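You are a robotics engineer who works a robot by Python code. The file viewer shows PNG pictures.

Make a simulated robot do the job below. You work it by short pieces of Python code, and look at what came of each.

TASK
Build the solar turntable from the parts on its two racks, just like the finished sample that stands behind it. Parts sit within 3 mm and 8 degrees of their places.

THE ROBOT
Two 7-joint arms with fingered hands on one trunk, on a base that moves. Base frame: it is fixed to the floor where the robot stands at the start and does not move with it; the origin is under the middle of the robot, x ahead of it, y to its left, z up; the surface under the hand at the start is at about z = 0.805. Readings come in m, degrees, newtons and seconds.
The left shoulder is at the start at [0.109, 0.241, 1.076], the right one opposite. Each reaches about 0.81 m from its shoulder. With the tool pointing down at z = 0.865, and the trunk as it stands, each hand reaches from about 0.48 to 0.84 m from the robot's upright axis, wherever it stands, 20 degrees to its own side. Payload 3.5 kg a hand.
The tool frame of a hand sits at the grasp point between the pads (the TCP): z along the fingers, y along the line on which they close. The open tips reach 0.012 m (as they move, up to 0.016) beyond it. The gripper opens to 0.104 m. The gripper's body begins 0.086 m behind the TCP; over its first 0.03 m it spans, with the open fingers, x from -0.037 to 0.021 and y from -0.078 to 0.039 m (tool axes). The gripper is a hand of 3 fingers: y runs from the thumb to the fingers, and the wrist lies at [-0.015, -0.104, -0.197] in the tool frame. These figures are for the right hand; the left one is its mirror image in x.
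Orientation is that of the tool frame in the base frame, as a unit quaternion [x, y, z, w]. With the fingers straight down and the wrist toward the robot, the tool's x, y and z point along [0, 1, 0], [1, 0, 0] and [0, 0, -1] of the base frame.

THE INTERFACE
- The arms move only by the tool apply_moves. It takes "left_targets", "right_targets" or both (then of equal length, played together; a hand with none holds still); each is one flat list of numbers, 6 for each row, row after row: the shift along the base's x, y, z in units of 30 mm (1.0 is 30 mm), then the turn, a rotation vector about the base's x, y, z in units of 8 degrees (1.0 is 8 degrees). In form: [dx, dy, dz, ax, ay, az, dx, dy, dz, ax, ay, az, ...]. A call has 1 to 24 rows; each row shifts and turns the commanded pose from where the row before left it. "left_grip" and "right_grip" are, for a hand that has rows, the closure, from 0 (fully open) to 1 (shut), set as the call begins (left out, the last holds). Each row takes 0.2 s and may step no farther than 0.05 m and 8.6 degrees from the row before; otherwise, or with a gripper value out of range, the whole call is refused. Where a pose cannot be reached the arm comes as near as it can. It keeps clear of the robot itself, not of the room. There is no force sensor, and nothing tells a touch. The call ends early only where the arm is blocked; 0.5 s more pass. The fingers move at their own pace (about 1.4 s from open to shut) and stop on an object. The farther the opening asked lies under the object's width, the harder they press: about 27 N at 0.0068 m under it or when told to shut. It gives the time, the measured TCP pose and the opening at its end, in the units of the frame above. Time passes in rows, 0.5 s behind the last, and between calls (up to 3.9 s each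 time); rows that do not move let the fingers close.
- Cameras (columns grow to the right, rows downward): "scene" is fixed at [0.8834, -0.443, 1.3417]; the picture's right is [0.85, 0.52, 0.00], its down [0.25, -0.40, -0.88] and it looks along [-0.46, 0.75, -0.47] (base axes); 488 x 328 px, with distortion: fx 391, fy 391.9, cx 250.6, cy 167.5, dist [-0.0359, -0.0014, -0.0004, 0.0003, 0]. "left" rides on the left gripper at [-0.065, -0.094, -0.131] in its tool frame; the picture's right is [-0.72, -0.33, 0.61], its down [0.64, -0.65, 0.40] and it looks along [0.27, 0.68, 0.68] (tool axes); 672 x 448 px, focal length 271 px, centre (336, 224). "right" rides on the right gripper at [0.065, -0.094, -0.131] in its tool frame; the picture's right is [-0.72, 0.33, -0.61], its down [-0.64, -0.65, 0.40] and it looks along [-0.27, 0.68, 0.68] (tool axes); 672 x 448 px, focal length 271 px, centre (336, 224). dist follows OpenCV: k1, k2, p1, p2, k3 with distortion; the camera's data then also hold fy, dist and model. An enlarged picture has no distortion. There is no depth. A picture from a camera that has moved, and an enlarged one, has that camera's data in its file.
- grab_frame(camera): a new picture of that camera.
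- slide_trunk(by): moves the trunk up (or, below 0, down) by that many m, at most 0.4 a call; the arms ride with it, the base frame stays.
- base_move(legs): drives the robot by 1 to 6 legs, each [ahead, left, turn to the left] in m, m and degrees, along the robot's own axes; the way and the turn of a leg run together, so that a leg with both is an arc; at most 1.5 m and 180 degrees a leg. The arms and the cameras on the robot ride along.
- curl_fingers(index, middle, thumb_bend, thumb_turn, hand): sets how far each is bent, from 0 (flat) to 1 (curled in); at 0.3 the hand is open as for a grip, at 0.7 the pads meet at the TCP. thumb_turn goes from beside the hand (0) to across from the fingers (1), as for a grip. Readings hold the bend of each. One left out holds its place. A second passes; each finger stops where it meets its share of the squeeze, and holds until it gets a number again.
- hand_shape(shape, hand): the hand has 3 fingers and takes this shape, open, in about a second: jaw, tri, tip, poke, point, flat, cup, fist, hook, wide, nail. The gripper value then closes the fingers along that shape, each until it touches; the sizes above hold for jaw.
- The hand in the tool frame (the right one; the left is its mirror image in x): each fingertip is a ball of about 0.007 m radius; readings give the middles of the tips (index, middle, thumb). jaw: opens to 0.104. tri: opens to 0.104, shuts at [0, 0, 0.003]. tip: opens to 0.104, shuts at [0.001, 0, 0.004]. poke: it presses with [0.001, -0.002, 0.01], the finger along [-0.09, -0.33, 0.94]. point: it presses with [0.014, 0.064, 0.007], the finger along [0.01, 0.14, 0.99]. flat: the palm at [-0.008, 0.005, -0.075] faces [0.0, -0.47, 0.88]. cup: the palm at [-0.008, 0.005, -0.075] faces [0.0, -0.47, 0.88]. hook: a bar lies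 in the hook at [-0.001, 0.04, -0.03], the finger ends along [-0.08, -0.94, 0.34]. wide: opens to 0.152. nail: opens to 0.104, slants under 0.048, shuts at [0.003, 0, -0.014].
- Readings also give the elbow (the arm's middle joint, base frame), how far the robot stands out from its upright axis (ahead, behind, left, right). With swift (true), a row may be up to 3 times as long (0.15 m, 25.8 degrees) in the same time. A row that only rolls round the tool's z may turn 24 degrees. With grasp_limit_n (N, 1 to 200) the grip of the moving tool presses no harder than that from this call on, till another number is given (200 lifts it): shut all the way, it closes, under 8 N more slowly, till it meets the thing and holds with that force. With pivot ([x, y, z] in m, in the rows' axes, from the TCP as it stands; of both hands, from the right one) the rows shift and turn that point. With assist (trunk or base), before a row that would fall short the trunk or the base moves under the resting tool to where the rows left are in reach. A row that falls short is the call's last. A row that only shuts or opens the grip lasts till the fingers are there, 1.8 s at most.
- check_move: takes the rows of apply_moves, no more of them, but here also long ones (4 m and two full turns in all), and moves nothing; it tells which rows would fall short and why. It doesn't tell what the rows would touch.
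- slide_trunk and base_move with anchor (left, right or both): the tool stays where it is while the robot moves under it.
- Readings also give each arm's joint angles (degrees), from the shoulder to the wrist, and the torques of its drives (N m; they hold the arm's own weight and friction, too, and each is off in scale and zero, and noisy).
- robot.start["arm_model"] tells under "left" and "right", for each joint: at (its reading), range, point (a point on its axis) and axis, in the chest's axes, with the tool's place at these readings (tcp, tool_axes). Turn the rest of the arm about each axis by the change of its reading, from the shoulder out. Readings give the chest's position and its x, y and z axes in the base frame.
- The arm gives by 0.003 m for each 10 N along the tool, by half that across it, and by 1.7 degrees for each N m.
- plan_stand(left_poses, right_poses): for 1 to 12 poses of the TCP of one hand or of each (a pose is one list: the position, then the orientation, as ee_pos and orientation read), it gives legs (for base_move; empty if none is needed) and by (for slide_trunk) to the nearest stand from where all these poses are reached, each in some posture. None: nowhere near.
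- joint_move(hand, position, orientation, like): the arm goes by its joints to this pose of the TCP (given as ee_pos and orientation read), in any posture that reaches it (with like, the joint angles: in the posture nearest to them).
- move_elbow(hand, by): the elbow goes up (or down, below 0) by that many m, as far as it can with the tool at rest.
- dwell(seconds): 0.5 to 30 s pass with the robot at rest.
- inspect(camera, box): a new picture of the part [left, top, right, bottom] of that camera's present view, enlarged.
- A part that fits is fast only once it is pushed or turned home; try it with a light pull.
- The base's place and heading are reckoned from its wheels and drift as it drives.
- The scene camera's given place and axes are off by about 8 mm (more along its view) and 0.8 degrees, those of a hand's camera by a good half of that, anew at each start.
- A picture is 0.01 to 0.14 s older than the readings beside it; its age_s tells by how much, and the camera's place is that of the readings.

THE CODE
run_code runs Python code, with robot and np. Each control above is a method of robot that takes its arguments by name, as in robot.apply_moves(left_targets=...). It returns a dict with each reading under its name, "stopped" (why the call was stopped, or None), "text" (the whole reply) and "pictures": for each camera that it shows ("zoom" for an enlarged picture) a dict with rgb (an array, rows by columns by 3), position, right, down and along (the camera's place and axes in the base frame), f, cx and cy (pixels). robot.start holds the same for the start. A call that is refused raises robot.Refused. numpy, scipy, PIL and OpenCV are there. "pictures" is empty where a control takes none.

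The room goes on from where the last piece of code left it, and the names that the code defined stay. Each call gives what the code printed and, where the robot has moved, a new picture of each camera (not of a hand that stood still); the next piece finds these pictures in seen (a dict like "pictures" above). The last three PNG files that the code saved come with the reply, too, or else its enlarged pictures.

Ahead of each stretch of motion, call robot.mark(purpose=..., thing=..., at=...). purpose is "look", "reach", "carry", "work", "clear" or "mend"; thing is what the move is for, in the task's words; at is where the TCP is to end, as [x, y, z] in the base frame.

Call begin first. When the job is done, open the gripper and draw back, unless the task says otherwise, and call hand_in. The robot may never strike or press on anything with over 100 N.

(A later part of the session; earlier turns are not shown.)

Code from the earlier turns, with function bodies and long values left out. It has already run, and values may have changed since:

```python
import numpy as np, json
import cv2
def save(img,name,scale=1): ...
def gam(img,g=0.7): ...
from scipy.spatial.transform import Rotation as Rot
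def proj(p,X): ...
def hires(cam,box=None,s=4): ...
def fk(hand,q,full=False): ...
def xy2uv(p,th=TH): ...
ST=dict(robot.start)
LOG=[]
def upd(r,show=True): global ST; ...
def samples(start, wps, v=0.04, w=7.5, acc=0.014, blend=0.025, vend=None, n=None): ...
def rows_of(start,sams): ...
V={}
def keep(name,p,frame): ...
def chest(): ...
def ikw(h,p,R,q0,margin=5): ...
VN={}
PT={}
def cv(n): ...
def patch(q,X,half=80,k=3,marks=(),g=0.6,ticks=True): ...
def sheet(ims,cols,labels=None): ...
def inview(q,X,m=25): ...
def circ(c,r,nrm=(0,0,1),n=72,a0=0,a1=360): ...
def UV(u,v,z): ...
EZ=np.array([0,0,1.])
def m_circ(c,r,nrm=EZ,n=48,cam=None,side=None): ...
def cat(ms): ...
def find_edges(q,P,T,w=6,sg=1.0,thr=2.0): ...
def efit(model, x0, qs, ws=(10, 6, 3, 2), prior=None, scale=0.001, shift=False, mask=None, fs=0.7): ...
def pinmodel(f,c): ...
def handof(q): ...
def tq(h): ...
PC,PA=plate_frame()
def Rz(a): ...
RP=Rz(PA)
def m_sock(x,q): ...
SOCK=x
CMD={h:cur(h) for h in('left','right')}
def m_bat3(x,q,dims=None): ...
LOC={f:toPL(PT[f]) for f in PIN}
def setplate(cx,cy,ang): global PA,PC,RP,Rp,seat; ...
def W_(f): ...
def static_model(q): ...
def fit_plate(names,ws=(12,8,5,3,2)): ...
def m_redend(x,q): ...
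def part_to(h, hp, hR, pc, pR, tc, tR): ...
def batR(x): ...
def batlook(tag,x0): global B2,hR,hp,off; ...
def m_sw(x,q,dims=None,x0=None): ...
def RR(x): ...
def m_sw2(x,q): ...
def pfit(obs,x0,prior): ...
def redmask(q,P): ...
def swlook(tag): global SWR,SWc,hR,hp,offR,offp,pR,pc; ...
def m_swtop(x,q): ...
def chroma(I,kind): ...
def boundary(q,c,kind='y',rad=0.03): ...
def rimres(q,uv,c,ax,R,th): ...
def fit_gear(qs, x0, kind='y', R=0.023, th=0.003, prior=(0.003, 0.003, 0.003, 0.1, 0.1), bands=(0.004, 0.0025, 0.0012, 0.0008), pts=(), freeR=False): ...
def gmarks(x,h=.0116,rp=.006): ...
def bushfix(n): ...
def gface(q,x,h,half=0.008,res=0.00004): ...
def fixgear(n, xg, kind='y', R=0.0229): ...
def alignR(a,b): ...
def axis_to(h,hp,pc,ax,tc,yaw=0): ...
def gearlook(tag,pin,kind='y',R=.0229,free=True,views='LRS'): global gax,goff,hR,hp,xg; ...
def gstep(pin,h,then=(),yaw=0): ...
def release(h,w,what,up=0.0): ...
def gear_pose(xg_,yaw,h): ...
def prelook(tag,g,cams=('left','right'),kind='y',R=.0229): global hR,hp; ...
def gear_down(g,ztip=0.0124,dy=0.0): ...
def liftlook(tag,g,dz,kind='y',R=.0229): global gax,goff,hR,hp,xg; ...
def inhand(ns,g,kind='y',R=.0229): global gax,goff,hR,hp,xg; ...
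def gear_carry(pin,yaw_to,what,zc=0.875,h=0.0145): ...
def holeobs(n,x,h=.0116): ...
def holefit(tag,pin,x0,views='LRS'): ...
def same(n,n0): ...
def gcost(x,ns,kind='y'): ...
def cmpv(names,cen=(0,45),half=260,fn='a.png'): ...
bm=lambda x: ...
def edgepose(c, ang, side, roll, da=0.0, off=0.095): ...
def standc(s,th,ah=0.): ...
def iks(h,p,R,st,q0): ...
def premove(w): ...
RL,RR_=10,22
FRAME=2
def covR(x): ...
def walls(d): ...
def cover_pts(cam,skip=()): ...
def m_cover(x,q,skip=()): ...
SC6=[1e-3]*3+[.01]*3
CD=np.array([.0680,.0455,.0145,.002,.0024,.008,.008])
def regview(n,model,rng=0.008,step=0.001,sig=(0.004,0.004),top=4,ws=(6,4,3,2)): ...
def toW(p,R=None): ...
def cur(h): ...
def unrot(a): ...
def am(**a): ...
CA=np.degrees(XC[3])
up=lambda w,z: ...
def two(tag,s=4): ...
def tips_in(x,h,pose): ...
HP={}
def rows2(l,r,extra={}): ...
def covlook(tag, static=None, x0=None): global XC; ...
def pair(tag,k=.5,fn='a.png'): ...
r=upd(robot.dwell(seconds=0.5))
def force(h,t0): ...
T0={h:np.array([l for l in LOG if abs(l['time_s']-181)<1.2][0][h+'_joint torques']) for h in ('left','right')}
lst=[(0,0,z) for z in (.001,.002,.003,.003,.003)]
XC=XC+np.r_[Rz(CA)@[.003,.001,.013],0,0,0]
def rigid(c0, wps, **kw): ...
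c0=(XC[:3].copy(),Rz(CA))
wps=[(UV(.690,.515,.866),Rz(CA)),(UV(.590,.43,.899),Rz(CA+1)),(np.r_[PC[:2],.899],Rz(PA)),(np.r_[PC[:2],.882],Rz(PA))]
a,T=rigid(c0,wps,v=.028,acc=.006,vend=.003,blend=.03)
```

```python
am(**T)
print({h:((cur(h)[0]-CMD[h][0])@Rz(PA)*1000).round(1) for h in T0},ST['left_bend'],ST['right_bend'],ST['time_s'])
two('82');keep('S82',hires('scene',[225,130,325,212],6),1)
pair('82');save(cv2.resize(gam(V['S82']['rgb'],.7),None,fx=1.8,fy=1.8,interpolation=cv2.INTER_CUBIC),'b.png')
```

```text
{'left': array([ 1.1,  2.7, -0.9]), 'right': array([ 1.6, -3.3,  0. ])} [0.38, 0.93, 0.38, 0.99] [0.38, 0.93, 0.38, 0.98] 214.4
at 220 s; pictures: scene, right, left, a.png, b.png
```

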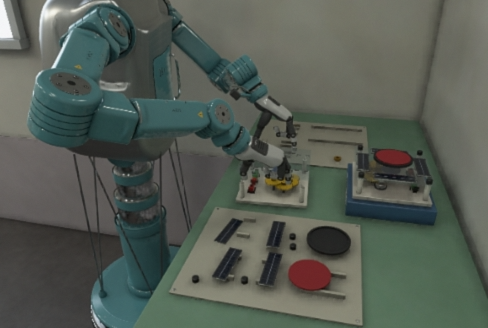

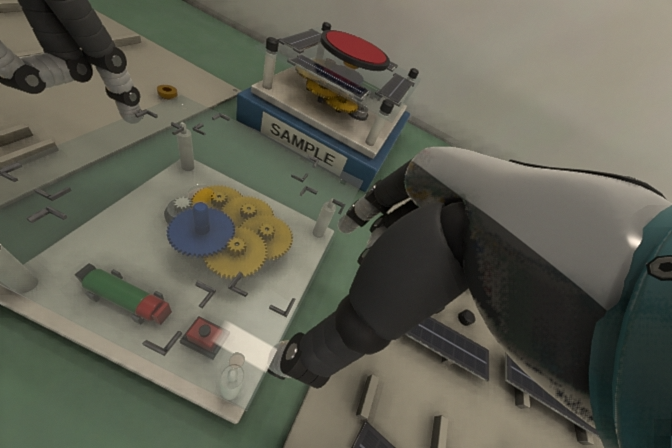

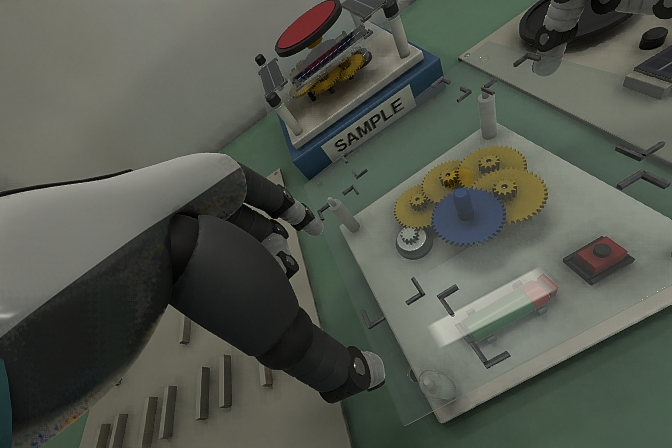

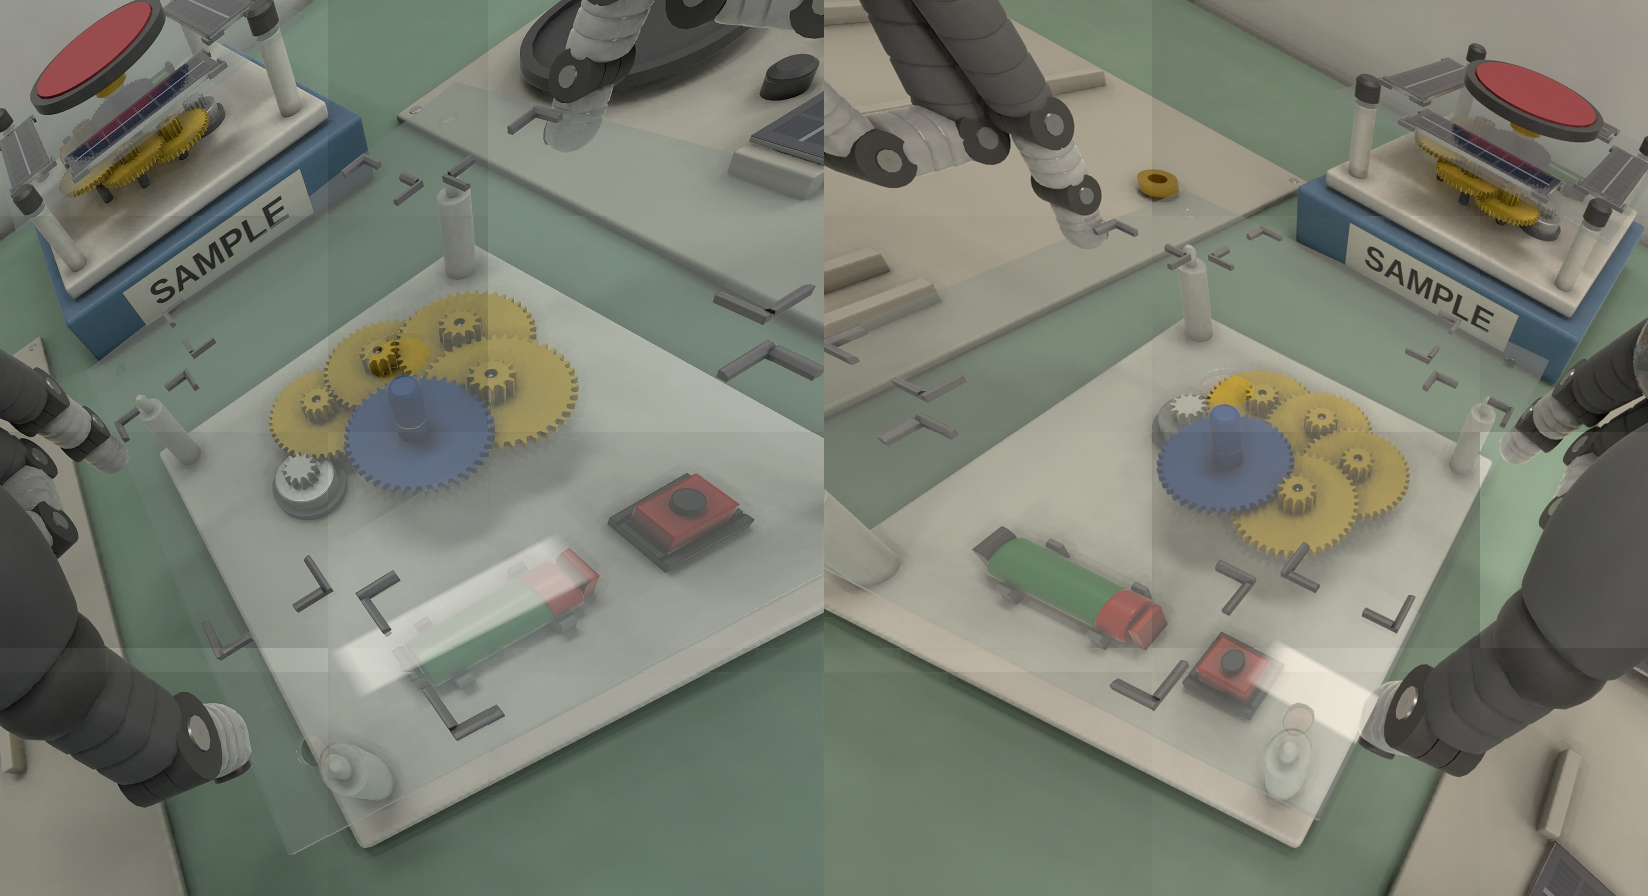

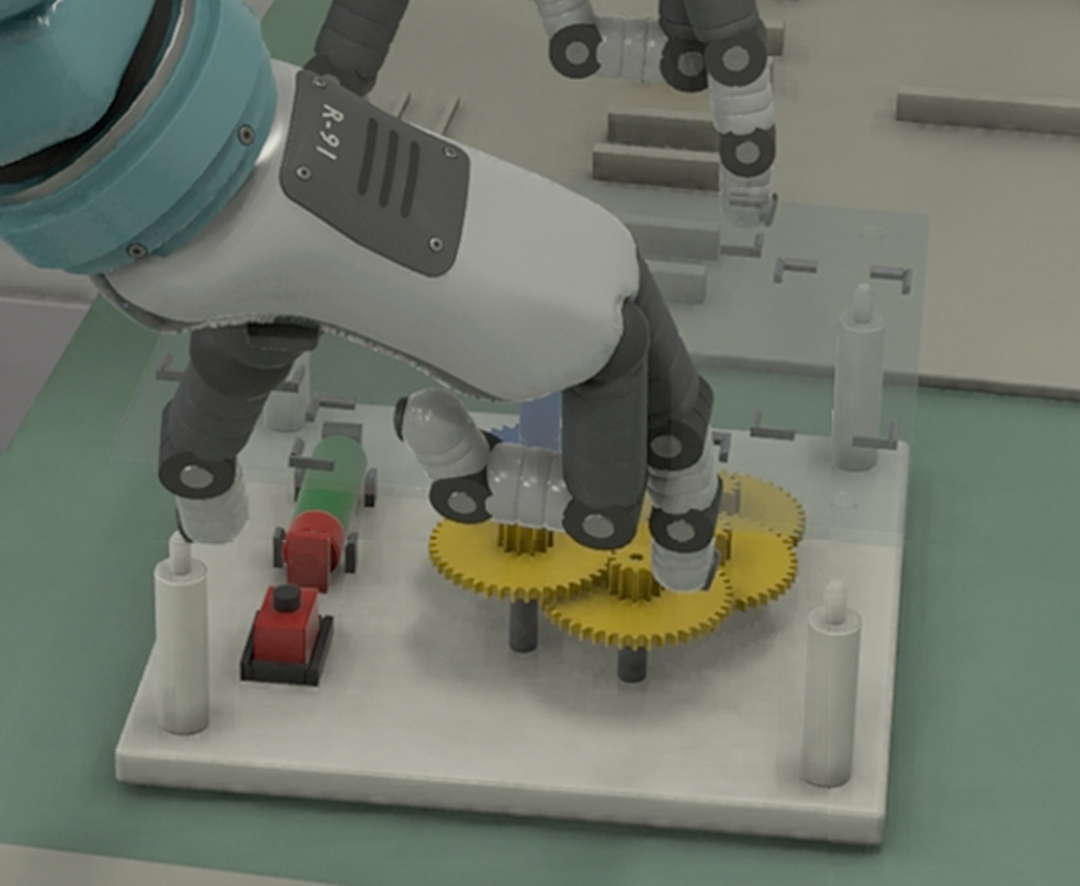

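```python
def plate_model(q):
    cam=q['position'];ms=[pinmodel(f,W_(f))(None,q) for f in ('P1','P2','P3','P4') if inview(q,W_(f),-80)]
    ms+=[m_circ(W_('ring')-EZ*.004,.015,n=24,cam=cam,side='near'),m_sock(SOCK,q)]
    ms+=[m_circ(W_(g)+[0,0,.0116],.00175,EZ,10) for g in ('G1','G2','G3','G4')]
    return cat(ms)
def fitcov(ns,x0,rng=.004,ws=(7,4,3,2)):
    qs=[cv(n) for n in ns];c=[]
    for dx in np.arange(-rng,rng+1e-6,.001):
        for dy in np.arange(-rng,rng+1e-6,.001):
            for dz in (-.0015,0,.0015):
                x=np.array(x0)+[dx,dy,dz,0,0,0];s=0
                for q in qs[:2]:
                    P,T=m_cover(x,q);P,T=P[::3],T[::3];e,nn,wt=find_edges(q,P,T,4);r=((proj(q,P)-e)*nn).sum(1);s+=(wt*np.exp(-r**2/8)).sum()
                c.append((s,x))
    c.sort(key=lambda c:-c[0]);o=[]
    for s,x in c[:4]:
        x,st=efit(m_cover,x,qs,ws=ws,prior=[.01]*3+[.05]*3,scale=SC6);o.append((sum(a[0] for a in st),x,st))
    o.sort(key=lambda c:-c[0]);return o[0][1],o[0][2]
def covrep(x):
    R=covR(x);print('cover - plate mm',((x[:3]-np.r_[PC[:2],.855])@RP*1000).round(2),'yaw',round(np.degrees(x[3])-PA,2),'tilt',np.degrees(x[4:6]@RP[:2,:2]).round(2))
    for f in ('P1','P2','P3','P4'):
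        a,b,z=LOC[f];print('  ',f,((x[:3]+R@[np.sign(a)*.074,np.sign(b)*.074,-.003]-W_(f))@RP*1000).round(2),end='')
    print()
regview('L82',plate_model,rng=.003,sig=(.001,.0015));regview('R82',plate_model,rng=.003,sig=(.001,.0015))
XC,st=fitcov(['L82','R82','S82'],np.r_[PC[:2],.882,np.radians(PA),0,0]);print(st);covrep(XC)
for ns in (['L82'],['R82']):
    x,st=efit(m_cover,XC,[cv(n) for n in ns],ws=(4,3,2),prior=[.01]*3+[.05]*3,scale=SC6);print(ns,st);covrep(x)
for n,h in (('L82','left'),('R82','right')):
    HP[h]=handof(cv(n));print(h,(tips_in(XC,h,HP[h])*1000).round(1).tolist(),((HP[h][0]-CMD[h][0])@RP*1000).round(1))
print({f:np.round(LOC[f],4) for f in ('P1','P2','P3','P4')})
```

```text
L82 pose fix mm [-0.5 -0.7  0.4] deg [ 0.03 -0.02 -0.01] inl 274 / 338 0.47
R82 pose fix mm [ 1.7 -1.6 -0.7] deg [-0.01  0.01 -0.07] inl 281 / 346 0.42
[(84, 224, 0.56), (88, 224, 0.62), (87, 224, 0.6)]
cover - plate mm [ 0.82 -1.18 28.21] yaw -0.28 tilt [-0.01  0.59]
   P1 [ 1.28 -0.96 27.43]   P2 [ 1.08 -1.67 27.46]   P3 [ 0.36 -1.46 28.99]   P4 [ 0.56 -0.75 28.96]
['L82'] [(104, 224, 0.53)]
cover - plate mm [ 1.06 -1.16 27.68] yaw -0.25 tilt [-0.51  0.56]
   P1 [ 1.51 -0.97 26.29]   P2 [ 1.3  -1.61 27.62]   P3 [ 0.66 -1.4  29.07]   P4 [ 0.86 -0.76 27.74]
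['R82'] [(96, 224, 0.57)]
cover - plate mm [ 0.63 -1.16 28.33] yaw -0.32 tilt [-0.13  0.59]
   P1 [ 1.16 -0.88 27.4 ]   P2 [ 0.95 -1.72 27.75]   P3 [ 0.12 -1.51 29.25]   P4 [ 0.32 -0.67 28.91]
left [[38.9, 92.7, -7.1], [-61.9, 93.7, -2.3]] [ 0.4  2.  -1.1]
right [[40.5, -93.1, -7.4], [-62.2, -94.2, -3.6]] [ 1.1 -3.1 -0.3]
{'P1': array([-0.0741,  0.0741,  0.852 ]), 'P2': array([0.0741, 0.0741, 0.852 ]), 'P3': array([ 0.0741, -0.0741,  0.852 ]), 'P4': array([-0.0741, -0.0741,  0.852 ])}
at 220 s; pictures: none, as the robot has not moved
```

```python
def covshow(ns,x,fn='a.png'):
    ims=[];R=covR(x)
    for n,sb in zip(ns,(1,-1)):
        q=cv(n);mk=[(m_cover(x,q)[0],(255,0,0))]+[(circ(x[:3]+R@[sa*.074,s*.074,0],.003,EZ,16),(0,0,255)) for sa in(1,-1) for s in (1,-1)]+[(circ(x[:3],.008,EZ,24),(0,0,255))]
        ims+=[patch(q,x[:3]+R@[-.062,sb*.058,0],270,1.0,mk,ticks=False),patch(q,x[:3]+R@[.05,sb*.058,0],150,1.8,mk,ticks=False),patch(q,x[:3]+R@[.05,-sb*.058,0],150,1.8,mk,ticks=False)]
    save(sheet(ims,3),fn)
covshow(['L82','R82'],XC)
```

```text
at 220 s; pictures: a.png
```

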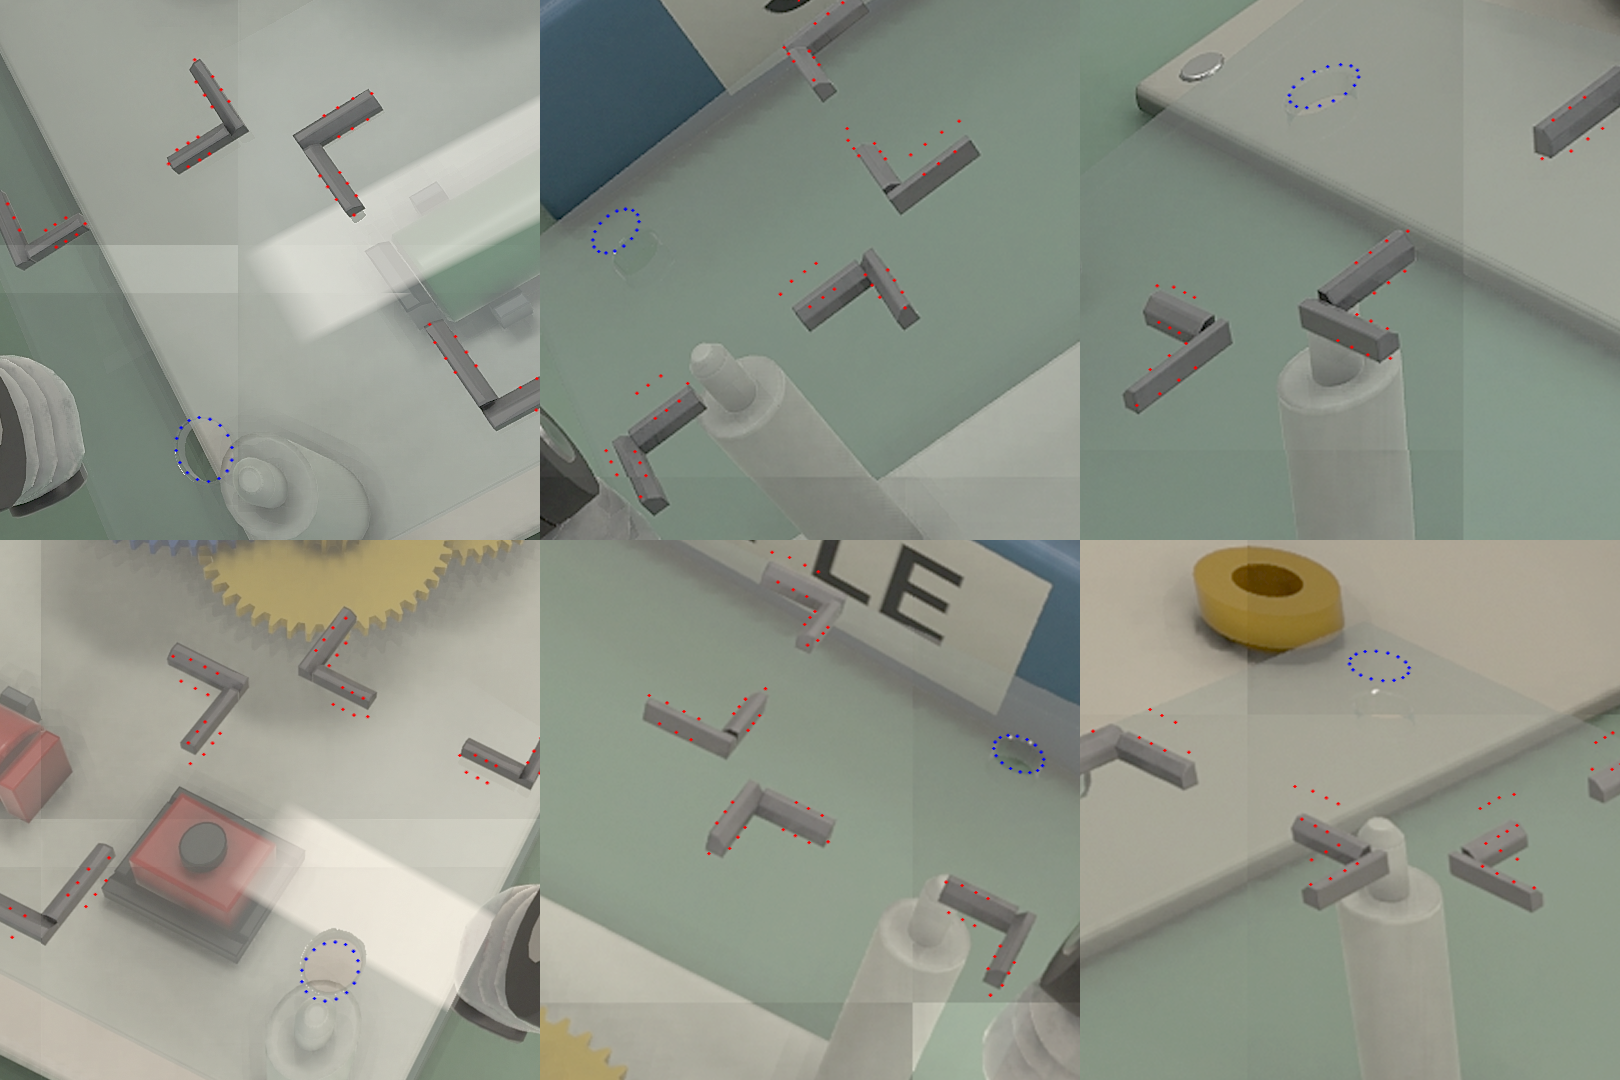

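```python
from scipy.optimize import minimize
from scipy.ndimage import map_coordinates
WC=np.array([Q@(cc+np.eye(3)[ax]*t*hs[ax]+[0,0,.001]) for k,Q,cc,hs,(ax,fs,inn) in walls(CD) for t in(-.6,0,.6)])
def darkmap(q,sg):
    g=q['rgb'].astype(np.float32).mean(2);k=int(q['f']/1085*45)|1
    bg=cv2.morphologyEx(g,cv2.MORPH_CLOSE,cv2.getStructuringElement(cv2.MORPH_ELLIPSE,(k,k)))
    I=q['rgb'].astype(np.float32);sat=(I.max(2)-I.min(2))/(I.max(2)+1)
    return cv2.GaussianBlur(np.clip((bg-g)/(bg+5),0,.25)*(sat<.2),(0,0),sg)
def fitcov(ns,x0,ws=(5,3,2),starts=10):
    qs=[cv(n) for n in ns];hq=[q for q in qs if q['cam']!='scene'];sc=np.array(SC6)*[1,1,1,1,1,1];rng=np.random.default_rng(0)
    D=[[darkmap(q,sg*q['f']/1085) for q in hq] for sg in (12,5)]
    def cost(y,Ds):
        x=x0+y*sc;P=WC@covR(x).T+x[:3]
        return -sum(map_coordinates(d,(proj(q,P)-.5).T[::-1],order=1,cval=0).sum() for q,d in zip(hq,Ds))
    o=[]
    for i in range(starts):
        y=rng.normal(size=6)*[1.5,1.5,1.5,1,1.5,1.5]*(i>0)
        for Ds in D: y=minimize(cost,y,args=(Ds,),method='BFGS',options=dict(eps=.03,maxiter=30)).x
        o.append((cost(y,D[1]),y))
    o.sort(key=lambda c:c[0]);x=x0+o[0][1]*sc
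    return efit(m_cover,x,qs,ws=ws,prior=[.01]*3+[.05]*3,scale=SC6)
XC,st=fitcov(['L82','R82','S82'],np.r_[PC[:2],.882,np.radians(PA),0,0]);print(st);covrep(XC)
for ns in (['L82'],['R82']):
    x,st=efit(m_cover,XC,[cv(n) for n in ns],ws=(4,3,2),prior=[.01]*3+[.05]*3,scale=SC6);print(ns,st);covrep(x)
for h in HP: print(h,(tips_in(XC,h,HP[h])*1000).round(1).tolist())
covshow(['L82','R82'],XC)
```

```text
[(140, 224, 0.5), (202, 224, 0.43), (139, 224, 0.52)]
cover - plate mm [ 1.04 -1.15 27.75] yaw -0.2 tilt [1.6  2.21]
   P1 [ 1.31 -1.12 26.95]   P2 [ 1.05 -1.73 22.84]   P3 [ 0.61 -1.41 28.56]   P4 [ 0.86 -0.81 32.68]
['L82'] [(176, 224, 0.51)]
cover - plate mm [ 0.74 -1.14 28.14] yaw -0.23 tilt [1.47 1.91]
   P1 [ 1.05 -1.06 27.55]   P2 [ 0.8  -1.71 23.79]   P3 [ 0.28 -1.42 28.73]   P4 [ 0.53 -0.77 32.49]
['R82'] [(202, 224, 0.38)]
cover - plate mm [ 0.98 -1.22 27.87] yaw -0.19 tilt [1.67 2.24]
   P1 [ 1.23 -1.2  27.12]   P2 [ 0.96 -1.78 22.84]   P3 [ 0.56 -1.46 28.63]   P4 [ 0.82 -0.89 32.9 ]
left [[39.0, 92.7, -2.9], [-61.9, 93.8, -0.9]]
right [[40.4, -93.0, -8.4], [-62.4, -94.0, -7.6]]
at 220 s; pictures: a.png
```

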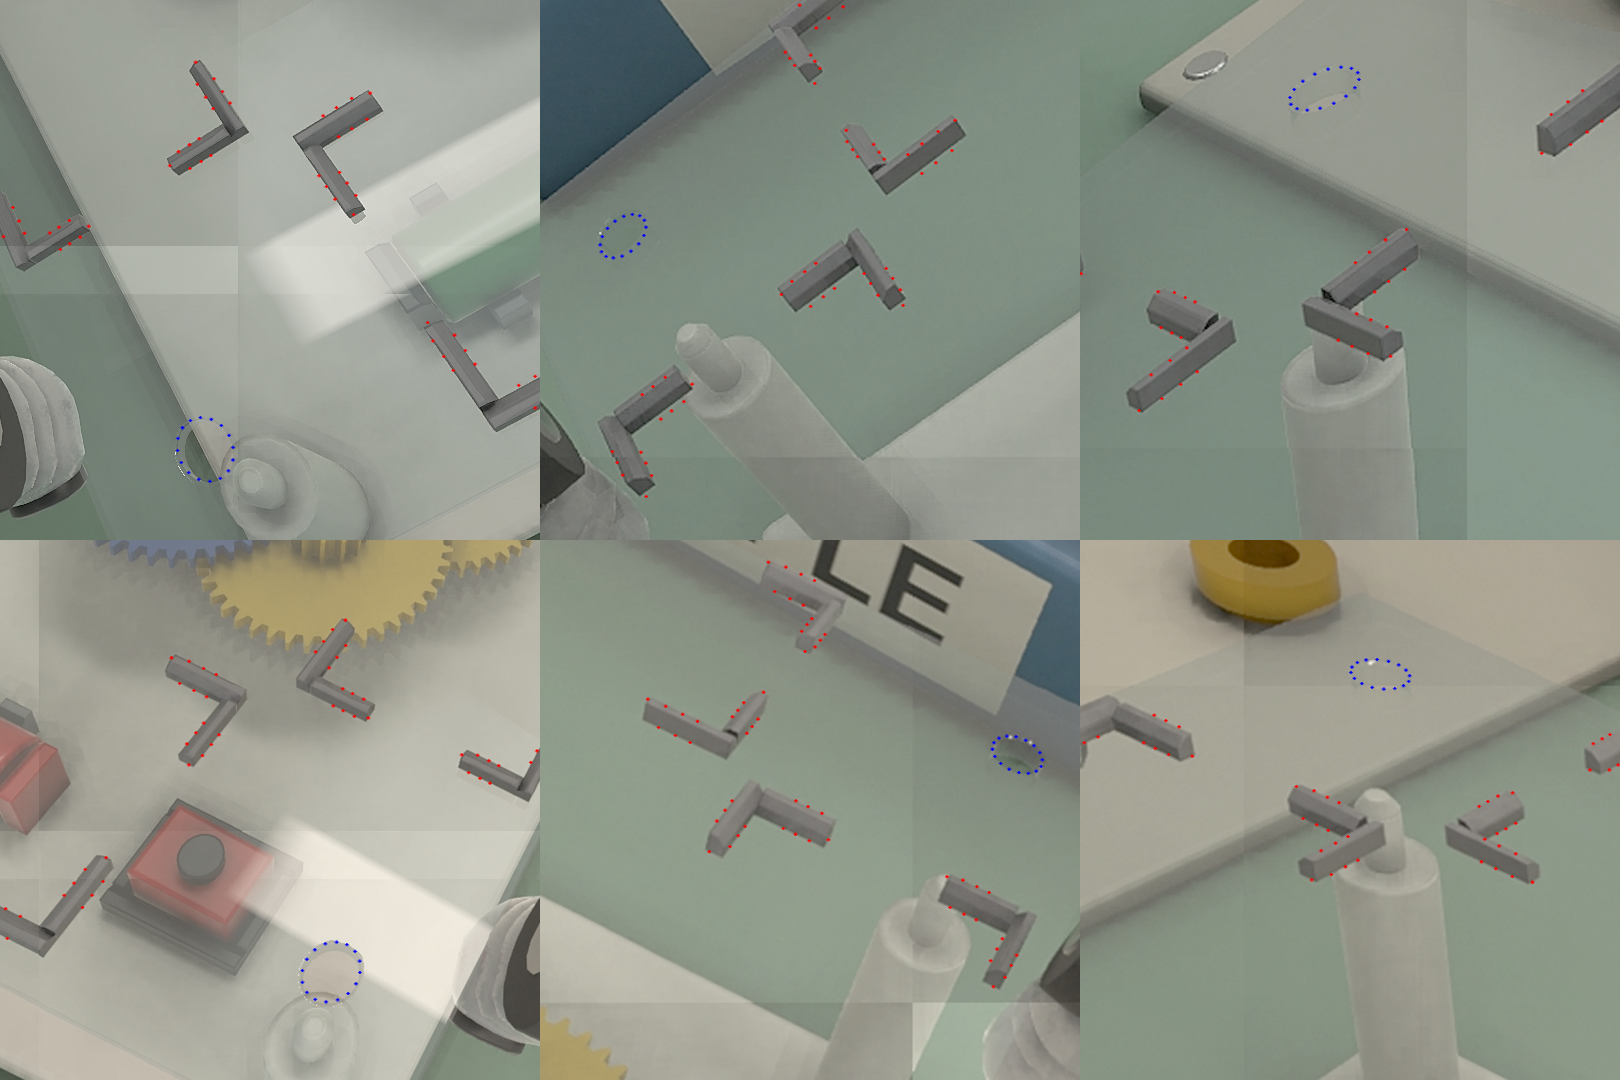

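```python
x=XC.copy();x[:2]+=RP[:2,:2]@[-.00012,0];x[4:6]+=RP[:2,:2]@np.radians([0.1,0.15])
c0=(x[:3].copy(),covR(x))
wps=[(np.r_[PC[:2],.872],Rz(PA)),(np.r_[PC[:2],.860],Rz(PA))]
a,T=rigid(c0,wps,v=.005,w=1.,acc=.003,vend=.0015,blend=.003);print(len(a['left']))
r=am(**T)
print({h:((cur(h)[0]-CMD[h][0])@Rz(PA)*1000).round(1) for h in T0},ST['left_bend'],ST['right_bend'],ST['time_s'])
two('83',2);pair('83',1.0)
regview('L83',plate_model,rng=.002,sig=(.001,.0015));regview('R83',plate_model,rng=.002,sig=(.001,.0015))
XC,st=fitcov(['L83','R83'],np.r_[PC[:2],.860,np.radians(PA),0,0]);print(st);covrep(XC)
for n,h in (('L83','left'),('R83','right')):
    HP[h]=handof(cv(n));print(h,(tips_in(XC,h,HP[h])*1000).round(1).tolist(),((HP[h][0]-CMD[h][0])@RP*1000).round(1))
```

```text
7
{'left': array([-0. ,  3.5, -1.3]), 'right': array([ 1.6, -1.6, -0.9])} [0.37, 0.93, 0.38, 0.98] [0.37, 0.93, 0.38, 0.98] 224.3
L83 pose fix mm [ 0.3 -1.5 -0.9] deg [-0.07 -0.02 -0.02] inl 296 / 339 0.37
R83 pose fix mm [ 1.1 -1.4 -0.2] deg [0.05 0.01 0.04] inl 270 / 328 0.38
[(175, 224, 0.54), (197, 224, 0.44)]
cover - plate mm [0.11 0.02 4.78] yaw 0.22 tilt [ 0.03 -0.3 ]
   P1 [-0.08 -0.35  5.21]   P2 [-0.28  0.22  5.12]   P3 [0.3  0.43 4.35]   P4 [ 0.5  -0.15  4.43]
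left [[40.3, 93.3, -2.7], [-62.5, 94.1, -1.2]] [-0.6  2.1 -1.1]
right [[40.7, -91.7, -9.6], [-62.6, -93.9, -8.1]] [ 1.2 -3.  -1.3]
at 225 s; pictures: scene, right, left, a.png
```

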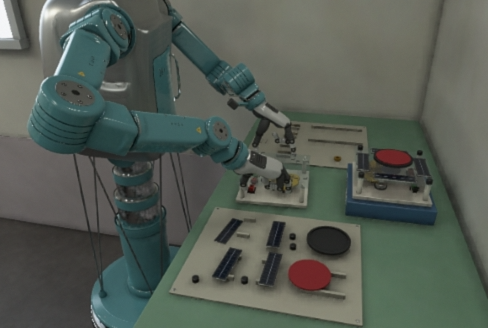

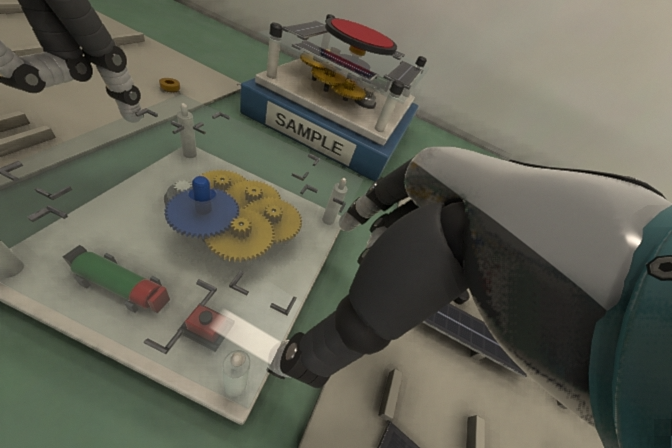

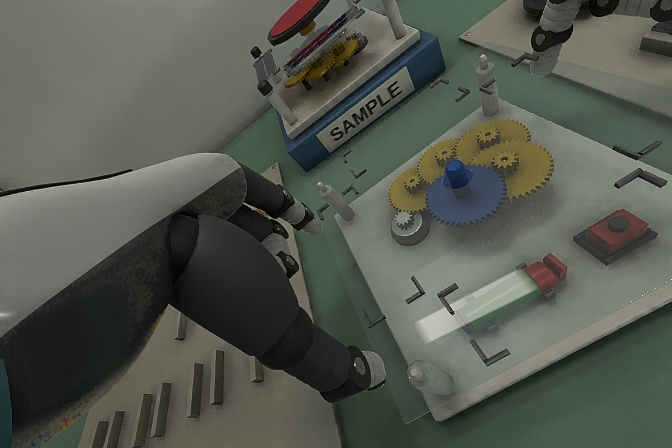

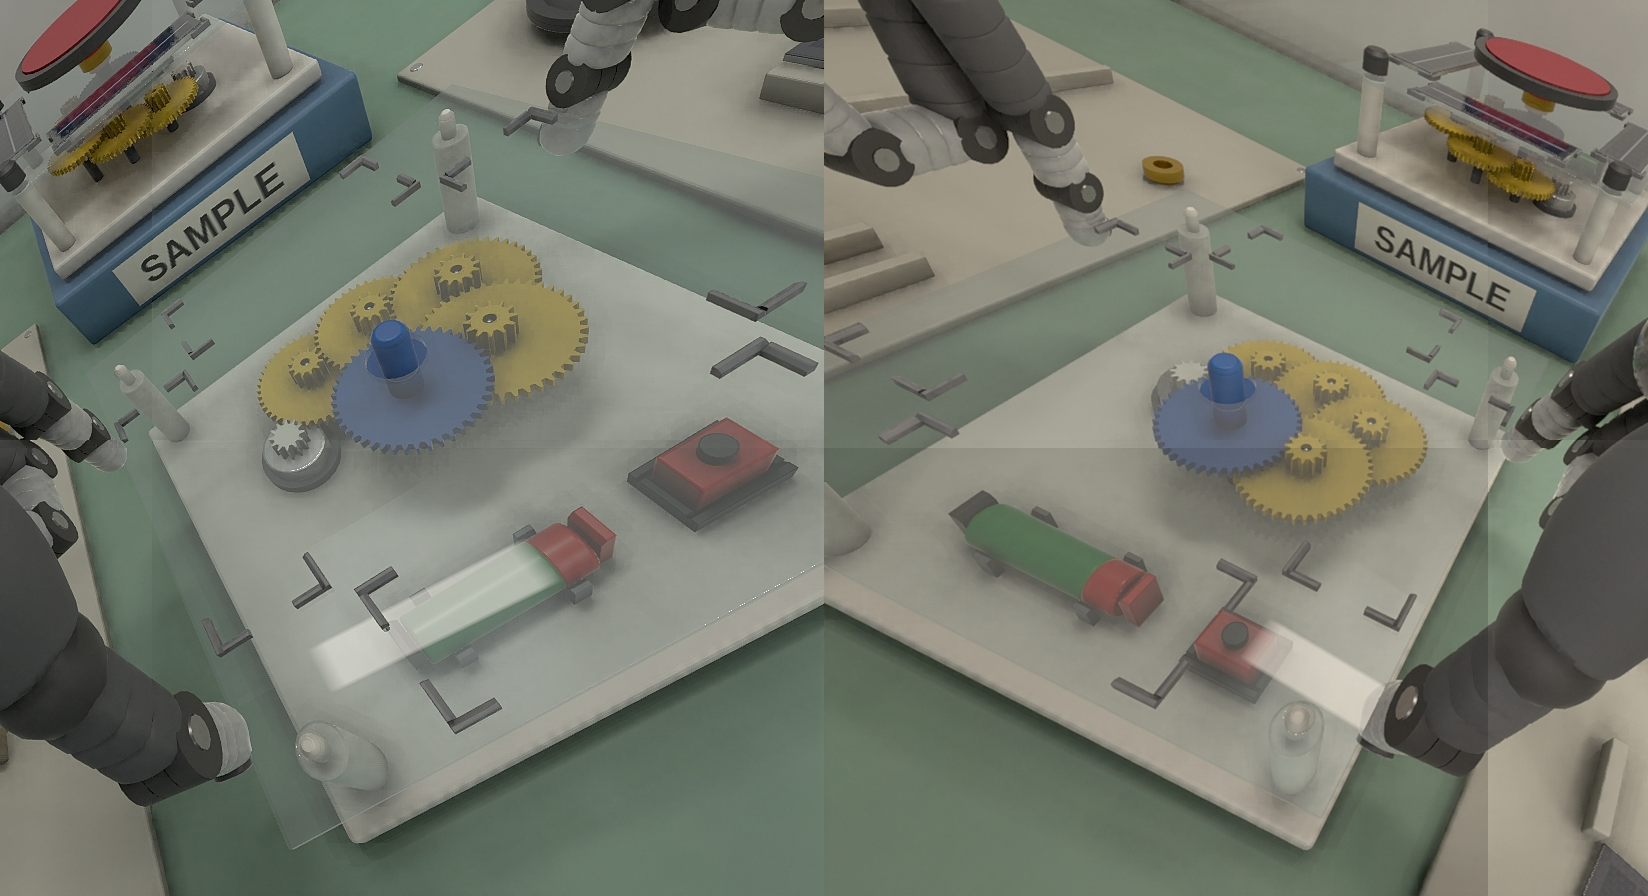

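```python
robot.mark(purpose="work", thing="clear cover", at=[float(x) for x in CMD['left'][0]-EZ*.005])
rows2([(0,0,-z) for z in (.002,.002,.0018,.0015)],[(0,0,-z) for z in (.002,.002,.0014,.0013)])
def covchk(tag,z,s=2):
    global XC
    two(tag,s)
    regview('L'+tag,plate_model,rng=.002,sig=(.001,.0015));regview('R'+tag,plate_model,rng=.002,sig=(.001,.0015))
    XC,st=fitcov(['L'+tag,'R'+tag],np.r_[PC[:2],z,np.radians(PA),0,0],starts=5);print(st);covrep(XC)
    for n,h in (('L'+tag,'left'),('R'+tag,'right')):
        HP[h]=handof(cv(n));print(h,(tips_in(XC,h,HP[h])*1000).round(1).tolist(),((HP[h][0]-CMD[h][0])@RP*1000).round(1),tq(h))
covchk('84',.855,3);pair('84',.66)
```

```text
L84 pose fix mm [ 0.4 -0.7 -1.2] deg [-0.06  0.05 -0.01] inl 294 / 342 0.41
R84 pose fix mm [ 1.1 -0.4  1.5] deg [ 0.03  0.   -0.03] inl 278 / 336 0.41
[(192, 224, 0.38), (190, 224, 0.34)]
cover - plate mm [-0.29 -0.38  0.25] yaw 0.07 tilt [0.03 0.  ]
   P1 [-0.28 -0.57  0.29]   P2 [-0.48 -0.4   0.21]   P3 [-0.31 -0.2   0.21]   P4 [-0.11 -0.37  0.3 ]
left [[40.7, 93.2, -3.6], [-62.0, 93.9, -2.0]] [-0.2  1.6  0.3] [ 9.47 -6.63  2.69  4.66  0.17  1.49  0.18]
right [[41.2, -91.0, -11.8], [-63.9, -92.8, -10.5]] [ 0.9 -2.8 -0.8] [ 6.56  4.55  3.35  4.09 -0.08  1.21  0.02]
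at 229 s; pictures: scene, right, left, a.png
```

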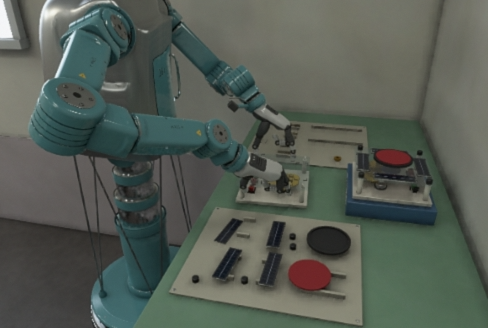

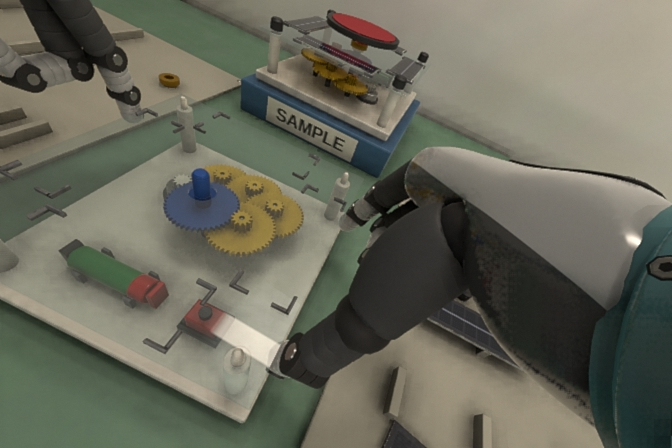

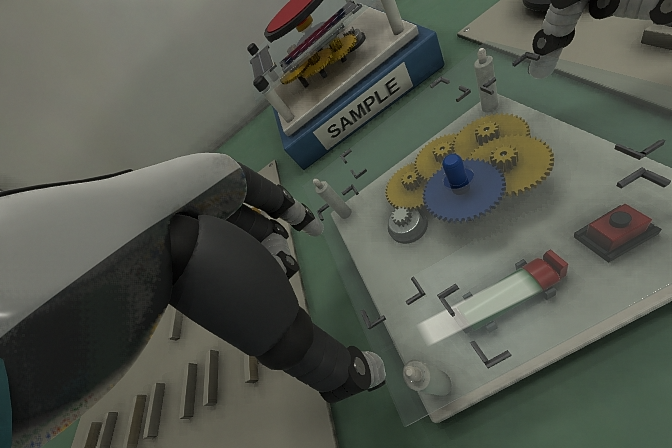

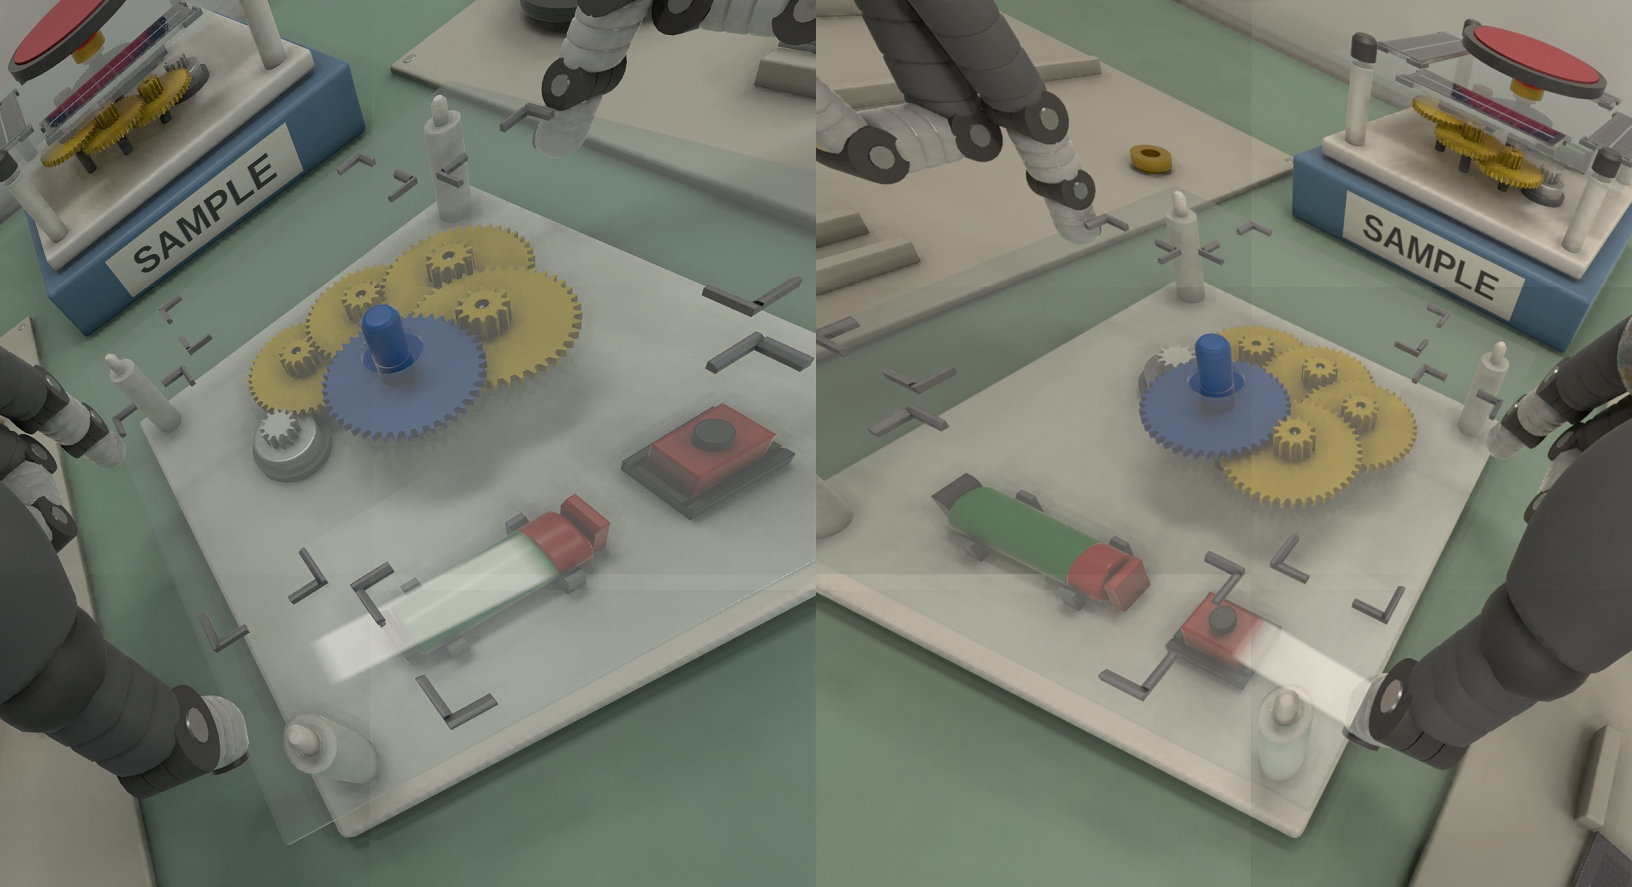

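```python
keep('L84s',hires('left',[255,0,400,125],6),FRAME);VN['L84s']=VN['L84'].copy()
keep('R84s',hires('right',[262,0,440,130],6),FRAME);VN['R84s']=VN['R84'].copy()
keep('R84b',hires('right',[130,45,215,110],6),FRAME);VN['R84b']=VN['R84'].copy()
keep('R84r',hires('right',[320,280,620,448],5),FRAME);VN['R84r']=VN['R84'].copy()
keep('L84r',hires('left',[450,0,672,110],5),FRAME);VN['L84r']=VN['L84'].copy()
b=PT['bush'];mk=[(circ(b,.011,EZ,24),(255,0,0)),(circ(b,.0054,EZ,16),(255,0,0)),(circ(b-EZ*.006,.011,EZ,24),(0,0,255)),(circ(b-EZ*.009,.0076,EZ,24),(0,255,0))]
SCn=np.r_[np.array([0.639,0.486])+Rz(19)[:2,:2]@[.074,-.074],.905]
ims=[patch(cv('R84b'),b,90,3,mk),patch(cv('L77'),b,90,3,mk),patch(cv('S76w'),b,36,7.5,mk),patch(cv('L84s'),SCn,180,1.5),patch(cv('R84s'),SCn,180,1.5),patch(cv('S76s'),SCn,180,1.5)]
save(sheet(ims,3),'a.png')
save(cv2.resize(gam(V['S76r']['rgb'],.6),None,fx=1.6,fy=1.6,interpolation=cv2.INTER_CUBIC),'b.png')
```

```text
at 233 s; pictures: a.png, b.png
```

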